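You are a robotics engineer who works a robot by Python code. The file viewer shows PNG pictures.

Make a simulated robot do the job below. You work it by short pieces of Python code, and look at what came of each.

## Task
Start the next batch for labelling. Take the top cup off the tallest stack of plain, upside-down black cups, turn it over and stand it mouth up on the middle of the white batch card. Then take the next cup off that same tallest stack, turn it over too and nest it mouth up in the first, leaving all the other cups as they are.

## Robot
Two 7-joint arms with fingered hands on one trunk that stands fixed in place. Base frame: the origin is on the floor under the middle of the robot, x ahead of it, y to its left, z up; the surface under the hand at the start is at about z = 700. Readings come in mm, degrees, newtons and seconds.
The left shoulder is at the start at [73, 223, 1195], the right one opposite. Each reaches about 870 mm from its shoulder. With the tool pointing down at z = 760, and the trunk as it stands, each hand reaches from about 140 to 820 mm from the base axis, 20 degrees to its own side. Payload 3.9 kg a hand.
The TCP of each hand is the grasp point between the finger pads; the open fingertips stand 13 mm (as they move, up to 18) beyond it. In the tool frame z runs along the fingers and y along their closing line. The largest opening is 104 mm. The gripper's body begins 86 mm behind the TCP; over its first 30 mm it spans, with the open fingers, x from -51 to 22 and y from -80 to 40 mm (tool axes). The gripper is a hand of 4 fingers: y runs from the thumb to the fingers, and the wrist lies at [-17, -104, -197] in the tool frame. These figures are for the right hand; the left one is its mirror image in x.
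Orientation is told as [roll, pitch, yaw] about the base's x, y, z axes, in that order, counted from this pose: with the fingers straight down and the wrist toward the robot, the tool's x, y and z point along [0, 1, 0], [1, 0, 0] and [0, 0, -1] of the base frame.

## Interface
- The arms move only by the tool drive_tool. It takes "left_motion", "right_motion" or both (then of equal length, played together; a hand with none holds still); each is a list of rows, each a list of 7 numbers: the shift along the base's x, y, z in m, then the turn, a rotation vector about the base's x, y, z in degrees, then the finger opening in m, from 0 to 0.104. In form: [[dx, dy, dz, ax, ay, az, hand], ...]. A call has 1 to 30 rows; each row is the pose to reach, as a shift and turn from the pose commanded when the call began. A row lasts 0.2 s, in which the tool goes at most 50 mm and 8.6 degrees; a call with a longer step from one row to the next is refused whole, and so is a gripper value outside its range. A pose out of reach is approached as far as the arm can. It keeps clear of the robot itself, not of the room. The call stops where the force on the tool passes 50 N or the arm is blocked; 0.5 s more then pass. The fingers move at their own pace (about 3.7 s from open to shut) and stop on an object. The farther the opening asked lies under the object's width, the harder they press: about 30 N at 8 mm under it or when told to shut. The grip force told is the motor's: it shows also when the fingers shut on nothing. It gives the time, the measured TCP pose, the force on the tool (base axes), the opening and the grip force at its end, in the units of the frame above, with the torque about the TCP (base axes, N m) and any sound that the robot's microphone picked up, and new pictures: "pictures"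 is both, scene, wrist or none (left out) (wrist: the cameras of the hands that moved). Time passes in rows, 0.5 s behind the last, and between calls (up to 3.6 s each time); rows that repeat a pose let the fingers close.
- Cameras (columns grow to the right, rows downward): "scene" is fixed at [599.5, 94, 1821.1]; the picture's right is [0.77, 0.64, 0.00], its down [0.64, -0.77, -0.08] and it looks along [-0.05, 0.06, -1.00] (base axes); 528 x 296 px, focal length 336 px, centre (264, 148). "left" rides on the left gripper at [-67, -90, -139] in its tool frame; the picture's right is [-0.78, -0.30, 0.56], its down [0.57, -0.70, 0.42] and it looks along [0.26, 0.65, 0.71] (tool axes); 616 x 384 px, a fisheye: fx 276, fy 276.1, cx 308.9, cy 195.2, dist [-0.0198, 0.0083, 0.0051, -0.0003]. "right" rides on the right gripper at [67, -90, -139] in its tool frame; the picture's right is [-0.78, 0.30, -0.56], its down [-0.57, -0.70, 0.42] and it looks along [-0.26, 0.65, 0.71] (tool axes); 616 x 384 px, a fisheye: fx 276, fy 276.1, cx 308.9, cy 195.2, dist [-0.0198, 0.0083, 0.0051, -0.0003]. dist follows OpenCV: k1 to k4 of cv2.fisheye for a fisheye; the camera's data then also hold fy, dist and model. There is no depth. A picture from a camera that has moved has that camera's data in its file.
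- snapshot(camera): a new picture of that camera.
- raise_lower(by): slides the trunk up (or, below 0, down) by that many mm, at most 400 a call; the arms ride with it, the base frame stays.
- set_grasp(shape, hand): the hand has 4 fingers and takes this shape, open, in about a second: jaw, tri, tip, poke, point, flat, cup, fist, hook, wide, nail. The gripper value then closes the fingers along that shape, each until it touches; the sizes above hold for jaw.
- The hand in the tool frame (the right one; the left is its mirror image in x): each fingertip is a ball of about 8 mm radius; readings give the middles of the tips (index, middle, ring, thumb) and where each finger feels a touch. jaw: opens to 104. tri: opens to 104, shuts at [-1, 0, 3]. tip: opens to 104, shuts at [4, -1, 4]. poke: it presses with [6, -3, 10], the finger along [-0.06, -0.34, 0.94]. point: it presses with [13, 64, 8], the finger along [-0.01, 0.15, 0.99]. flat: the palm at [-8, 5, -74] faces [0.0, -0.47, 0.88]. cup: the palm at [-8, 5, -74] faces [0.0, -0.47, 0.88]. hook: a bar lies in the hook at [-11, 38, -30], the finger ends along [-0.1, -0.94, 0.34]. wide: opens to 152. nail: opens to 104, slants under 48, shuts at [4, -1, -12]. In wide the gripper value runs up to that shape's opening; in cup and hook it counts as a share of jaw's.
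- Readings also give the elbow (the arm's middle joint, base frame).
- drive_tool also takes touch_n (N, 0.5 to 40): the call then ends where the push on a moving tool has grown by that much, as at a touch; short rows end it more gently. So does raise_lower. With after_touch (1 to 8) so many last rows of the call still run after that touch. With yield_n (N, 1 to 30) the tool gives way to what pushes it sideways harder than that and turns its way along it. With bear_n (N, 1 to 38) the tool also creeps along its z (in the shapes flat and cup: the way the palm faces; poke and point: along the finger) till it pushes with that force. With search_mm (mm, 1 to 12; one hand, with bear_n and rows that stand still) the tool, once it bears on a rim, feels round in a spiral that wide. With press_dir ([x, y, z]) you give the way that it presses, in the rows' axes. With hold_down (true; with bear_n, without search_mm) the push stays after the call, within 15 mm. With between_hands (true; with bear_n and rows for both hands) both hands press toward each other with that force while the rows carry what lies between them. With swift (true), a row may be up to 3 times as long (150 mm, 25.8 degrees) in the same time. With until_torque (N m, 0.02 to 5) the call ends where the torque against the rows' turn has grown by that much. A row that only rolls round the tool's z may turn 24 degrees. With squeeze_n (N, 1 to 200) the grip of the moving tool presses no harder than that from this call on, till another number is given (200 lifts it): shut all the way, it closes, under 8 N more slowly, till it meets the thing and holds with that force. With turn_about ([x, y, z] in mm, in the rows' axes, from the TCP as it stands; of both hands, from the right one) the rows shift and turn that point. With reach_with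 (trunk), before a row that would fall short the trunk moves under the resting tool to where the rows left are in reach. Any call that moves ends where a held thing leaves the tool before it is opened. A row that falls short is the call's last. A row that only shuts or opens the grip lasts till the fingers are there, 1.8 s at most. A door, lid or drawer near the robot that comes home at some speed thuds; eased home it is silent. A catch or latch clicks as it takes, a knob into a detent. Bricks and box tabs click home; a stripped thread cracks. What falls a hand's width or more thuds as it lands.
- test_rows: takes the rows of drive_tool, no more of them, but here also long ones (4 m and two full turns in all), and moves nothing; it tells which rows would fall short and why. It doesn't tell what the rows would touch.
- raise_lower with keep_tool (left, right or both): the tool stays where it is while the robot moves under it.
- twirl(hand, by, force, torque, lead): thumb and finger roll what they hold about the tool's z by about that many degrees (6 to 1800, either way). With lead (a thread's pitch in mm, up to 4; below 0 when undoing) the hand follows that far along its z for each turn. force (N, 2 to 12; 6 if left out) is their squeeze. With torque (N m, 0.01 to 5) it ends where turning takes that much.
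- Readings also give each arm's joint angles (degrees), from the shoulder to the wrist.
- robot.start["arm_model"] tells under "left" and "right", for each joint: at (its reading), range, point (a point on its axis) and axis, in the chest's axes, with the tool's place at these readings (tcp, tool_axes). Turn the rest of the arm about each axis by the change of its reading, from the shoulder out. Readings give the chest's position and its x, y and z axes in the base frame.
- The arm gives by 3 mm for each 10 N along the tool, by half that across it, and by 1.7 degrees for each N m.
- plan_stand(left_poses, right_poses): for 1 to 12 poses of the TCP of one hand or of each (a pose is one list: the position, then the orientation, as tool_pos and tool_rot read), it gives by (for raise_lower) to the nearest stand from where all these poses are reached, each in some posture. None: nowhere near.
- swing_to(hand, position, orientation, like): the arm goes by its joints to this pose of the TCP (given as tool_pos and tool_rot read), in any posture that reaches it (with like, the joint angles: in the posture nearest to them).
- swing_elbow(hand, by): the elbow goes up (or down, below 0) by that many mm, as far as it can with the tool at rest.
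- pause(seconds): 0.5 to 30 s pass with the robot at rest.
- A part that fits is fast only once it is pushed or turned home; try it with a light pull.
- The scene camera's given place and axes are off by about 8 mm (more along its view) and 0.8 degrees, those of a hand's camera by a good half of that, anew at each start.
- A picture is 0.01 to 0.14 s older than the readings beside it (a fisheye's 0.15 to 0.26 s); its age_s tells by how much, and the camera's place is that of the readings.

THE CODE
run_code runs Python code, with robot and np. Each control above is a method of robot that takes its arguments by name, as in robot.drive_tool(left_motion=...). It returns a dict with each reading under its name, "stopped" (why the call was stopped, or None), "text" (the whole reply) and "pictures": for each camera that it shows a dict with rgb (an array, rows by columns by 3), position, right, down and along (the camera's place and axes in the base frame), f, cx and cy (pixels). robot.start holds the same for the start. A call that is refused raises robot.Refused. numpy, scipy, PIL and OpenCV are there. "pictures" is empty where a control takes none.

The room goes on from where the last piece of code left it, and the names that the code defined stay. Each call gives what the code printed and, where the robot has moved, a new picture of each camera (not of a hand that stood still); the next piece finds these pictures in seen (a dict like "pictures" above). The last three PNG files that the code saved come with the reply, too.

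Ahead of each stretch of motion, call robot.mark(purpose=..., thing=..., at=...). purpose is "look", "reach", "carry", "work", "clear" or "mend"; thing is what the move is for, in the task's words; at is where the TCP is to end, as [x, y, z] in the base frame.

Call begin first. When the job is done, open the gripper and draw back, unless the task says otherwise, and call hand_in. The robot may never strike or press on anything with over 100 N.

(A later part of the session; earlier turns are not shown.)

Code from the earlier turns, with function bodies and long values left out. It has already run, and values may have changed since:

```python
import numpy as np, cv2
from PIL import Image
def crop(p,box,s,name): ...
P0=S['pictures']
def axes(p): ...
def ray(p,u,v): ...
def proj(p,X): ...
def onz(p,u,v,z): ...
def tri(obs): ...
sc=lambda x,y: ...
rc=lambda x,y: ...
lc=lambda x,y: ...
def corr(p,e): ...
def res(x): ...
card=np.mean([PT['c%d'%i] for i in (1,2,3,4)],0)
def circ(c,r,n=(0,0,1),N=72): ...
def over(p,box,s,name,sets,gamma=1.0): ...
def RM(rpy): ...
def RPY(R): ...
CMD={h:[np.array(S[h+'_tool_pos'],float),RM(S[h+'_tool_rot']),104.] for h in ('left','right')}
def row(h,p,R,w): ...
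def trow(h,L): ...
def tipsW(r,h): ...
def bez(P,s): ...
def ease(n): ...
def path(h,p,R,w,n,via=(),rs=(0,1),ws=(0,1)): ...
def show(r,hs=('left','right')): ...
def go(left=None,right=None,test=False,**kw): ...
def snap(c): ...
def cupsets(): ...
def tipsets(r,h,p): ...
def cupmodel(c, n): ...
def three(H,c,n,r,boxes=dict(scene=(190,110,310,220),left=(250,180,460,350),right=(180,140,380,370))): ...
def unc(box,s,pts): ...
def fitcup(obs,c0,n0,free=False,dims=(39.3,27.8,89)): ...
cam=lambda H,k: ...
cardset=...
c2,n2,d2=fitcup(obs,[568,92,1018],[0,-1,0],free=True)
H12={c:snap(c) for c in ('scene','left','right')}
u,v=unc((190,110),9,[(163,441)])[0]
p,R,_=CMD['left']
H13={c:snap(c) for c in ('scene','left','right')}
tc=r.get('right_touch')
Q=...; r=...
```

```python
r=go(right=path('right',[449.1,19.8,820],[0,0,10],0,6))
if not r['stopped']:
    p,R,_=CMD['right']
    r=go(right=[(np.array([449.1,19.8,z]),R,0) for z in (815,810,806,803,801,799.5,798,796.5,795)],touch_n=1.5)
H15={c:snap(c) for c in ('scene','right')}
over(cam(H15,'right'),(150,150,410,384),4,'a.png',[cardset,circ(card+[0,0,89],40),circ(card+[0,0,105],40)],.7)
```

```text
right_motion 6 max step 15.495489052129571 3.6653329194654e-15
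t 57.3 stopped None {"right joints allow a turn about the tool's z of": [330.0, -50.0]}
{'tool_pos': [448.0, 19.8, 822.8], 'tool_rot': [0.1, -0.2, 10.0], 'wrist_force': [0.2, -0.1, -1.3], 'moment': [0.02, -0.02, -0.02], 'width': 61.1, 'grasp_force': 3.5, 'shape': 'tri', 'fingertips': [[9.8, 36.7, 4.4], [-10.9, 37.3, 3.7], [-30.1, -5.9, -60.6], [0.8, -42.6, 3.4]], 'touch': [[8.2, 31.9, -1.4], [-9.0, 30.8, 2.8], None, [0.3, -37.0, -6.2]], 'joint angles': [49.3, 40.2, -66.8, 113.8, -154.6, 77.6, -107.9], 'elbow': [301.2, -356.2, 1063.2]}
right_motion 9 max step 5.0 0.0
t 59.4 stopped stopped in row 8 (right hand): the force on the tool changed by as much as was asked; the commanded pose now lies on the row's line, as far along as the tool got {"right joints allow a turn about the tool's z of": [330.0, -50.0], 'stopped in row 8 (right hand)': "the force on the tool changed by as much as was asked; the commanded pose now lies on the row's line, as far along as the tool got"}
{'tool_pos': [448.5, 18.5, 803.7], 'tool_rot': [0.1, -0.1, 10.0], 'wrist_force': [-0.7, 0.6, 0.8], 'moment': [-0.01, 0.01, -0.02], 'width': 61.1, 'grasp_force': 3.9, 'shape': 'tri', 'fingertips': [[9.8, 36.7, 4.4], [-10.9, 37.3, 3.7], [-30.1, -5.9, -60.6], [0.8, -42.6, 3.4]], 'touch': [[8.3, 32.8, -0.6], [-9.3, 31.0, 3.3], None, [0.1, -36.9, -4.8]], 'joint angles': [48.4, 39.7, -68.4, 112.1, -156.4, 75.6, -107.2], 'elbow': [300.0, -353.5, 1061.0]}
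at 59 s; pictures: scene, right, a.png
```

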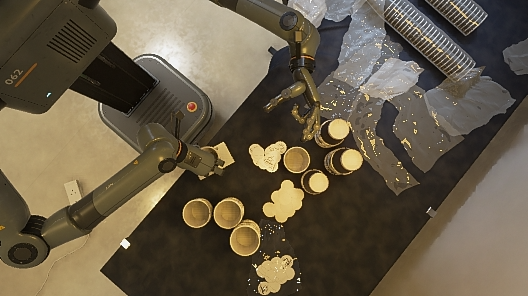

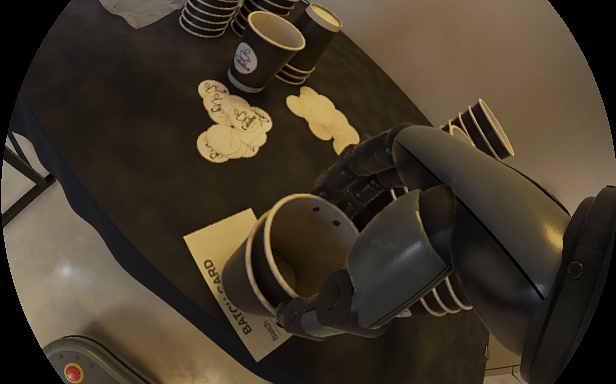

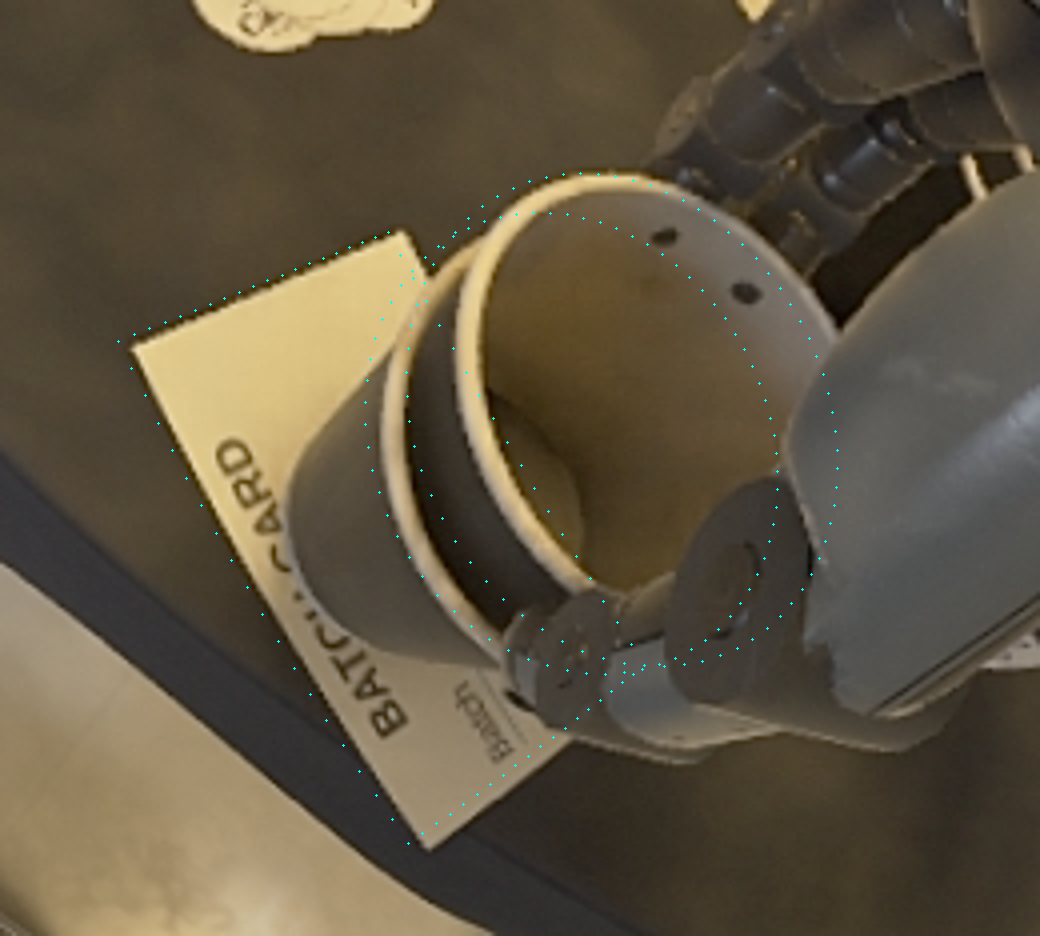

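```python
CMD['right']=[np.array([449.1,19.8,801.]),RM([0,0,10]),0]
robot.mark(purpose='clear',thing='two nested cups on the batch card',at=[440,-45,930])
p,R,_=CMD['right']
Q=[(p,R,94)]+[(q[0],q[1],min(104,96+3*i)) for i,q in enumerate(path('right',[440,-45,930],[0,0,10],104,9,via=[[449.1,19.8,850],[449.1,19.8,905]]))]
r=go(right=Q)
H16={c:snap(c) for c in ('scene','right','left')}
over(cam(H16,'right'),(90,170,300,370),5,'a.png',[cardset,circ(card+[0,0,89],40),circ(card+[0,0,105.3],40),circ(card,28)],.7)
a=np.hstack([np.array(Image.fromarray(p_['rgb']).crop((170,100,390,280)).resize((880,720),Image.LANCZOS)) for p_ in (P0['scene'],H16['scene'])]);Image.fromarray(a).save('b.png')
crop(H16['right'],(120,0,340,170),5,'c.png')
```

```text
right_motion 10 max step 23.071249108351743 0.0
t 62.8 stopped None {"right joints allow a turn about the tool's z of": [300.0, -40.0]}
{'tool_pos': [437.9, -46.9, 931.1], 'tool_rot': [0.4, -0.2, 10.1], 'wrist_force': [-0.4, 0.2, -0.1], 'moment': [-0.01, -0.01, -0.03], 'width': 103.6, 'grasp_force': 0.0, 'shape': 'tri', 'fingertips': [[12.3, 59.2, 3.2], [-10.8, 59.4, 4.2], [-30.0, -6.6, -53.4], [-0.7, -60.2, 1.1]], 'joint angles': [52.8, 58.0, -54.9, 129.0, -137.2, 81.4, -112.2], 'elbow': [281.3, -422.2, 1133.2]}
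at 63 s; pictures: scene, right, a.png, b.png, c.png
```

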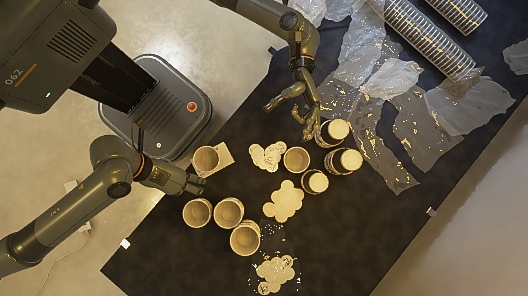

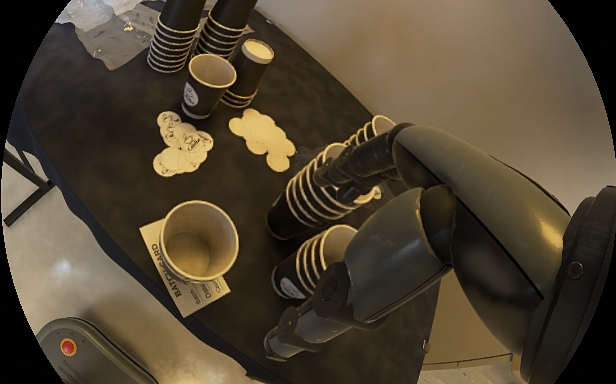

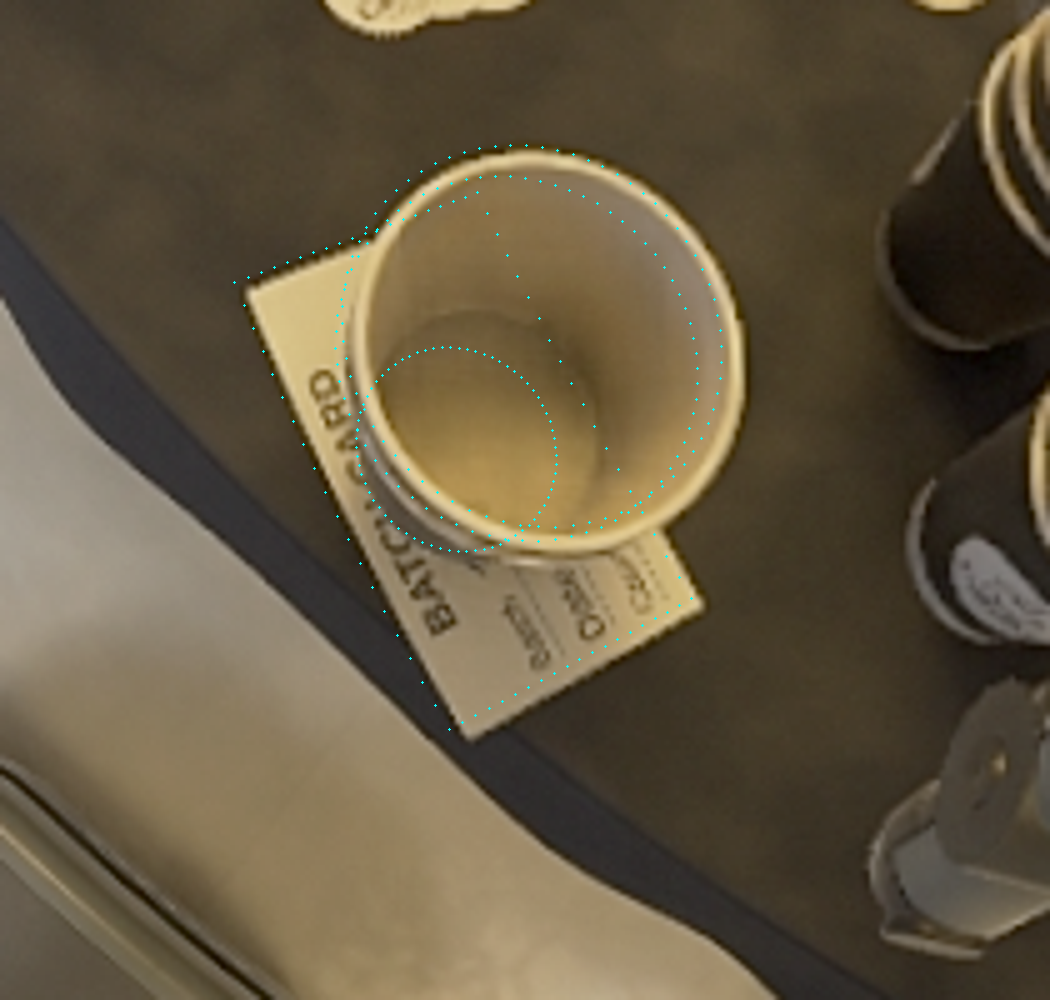

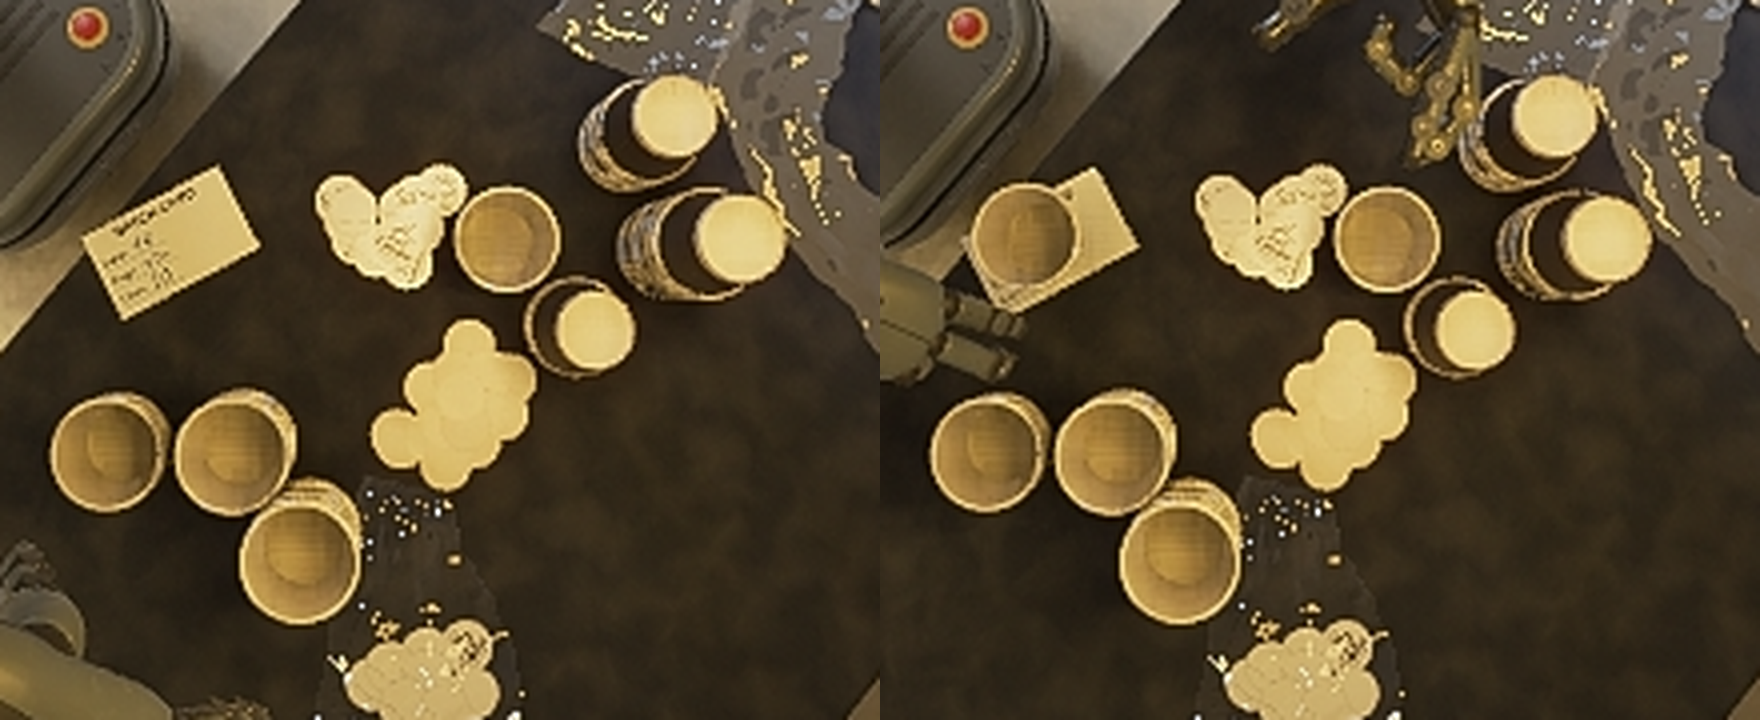

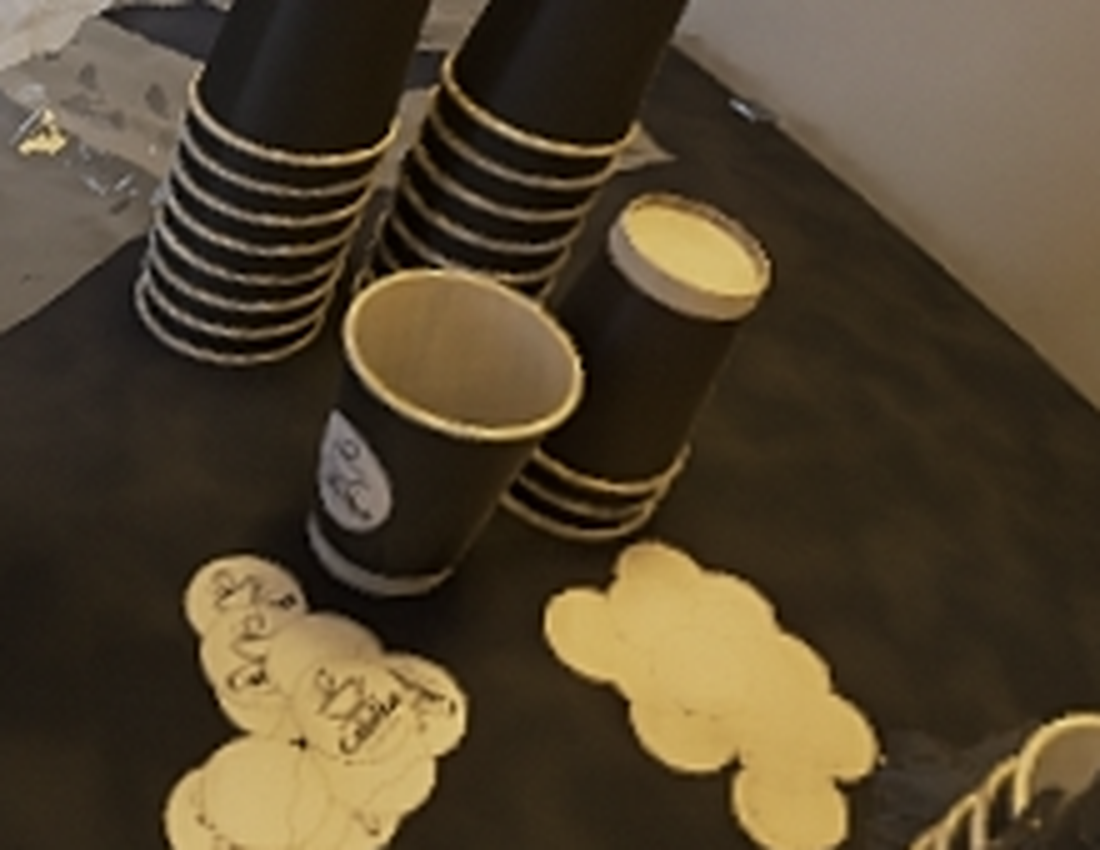

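Request:
hand_in()

```text
Handed in.
```

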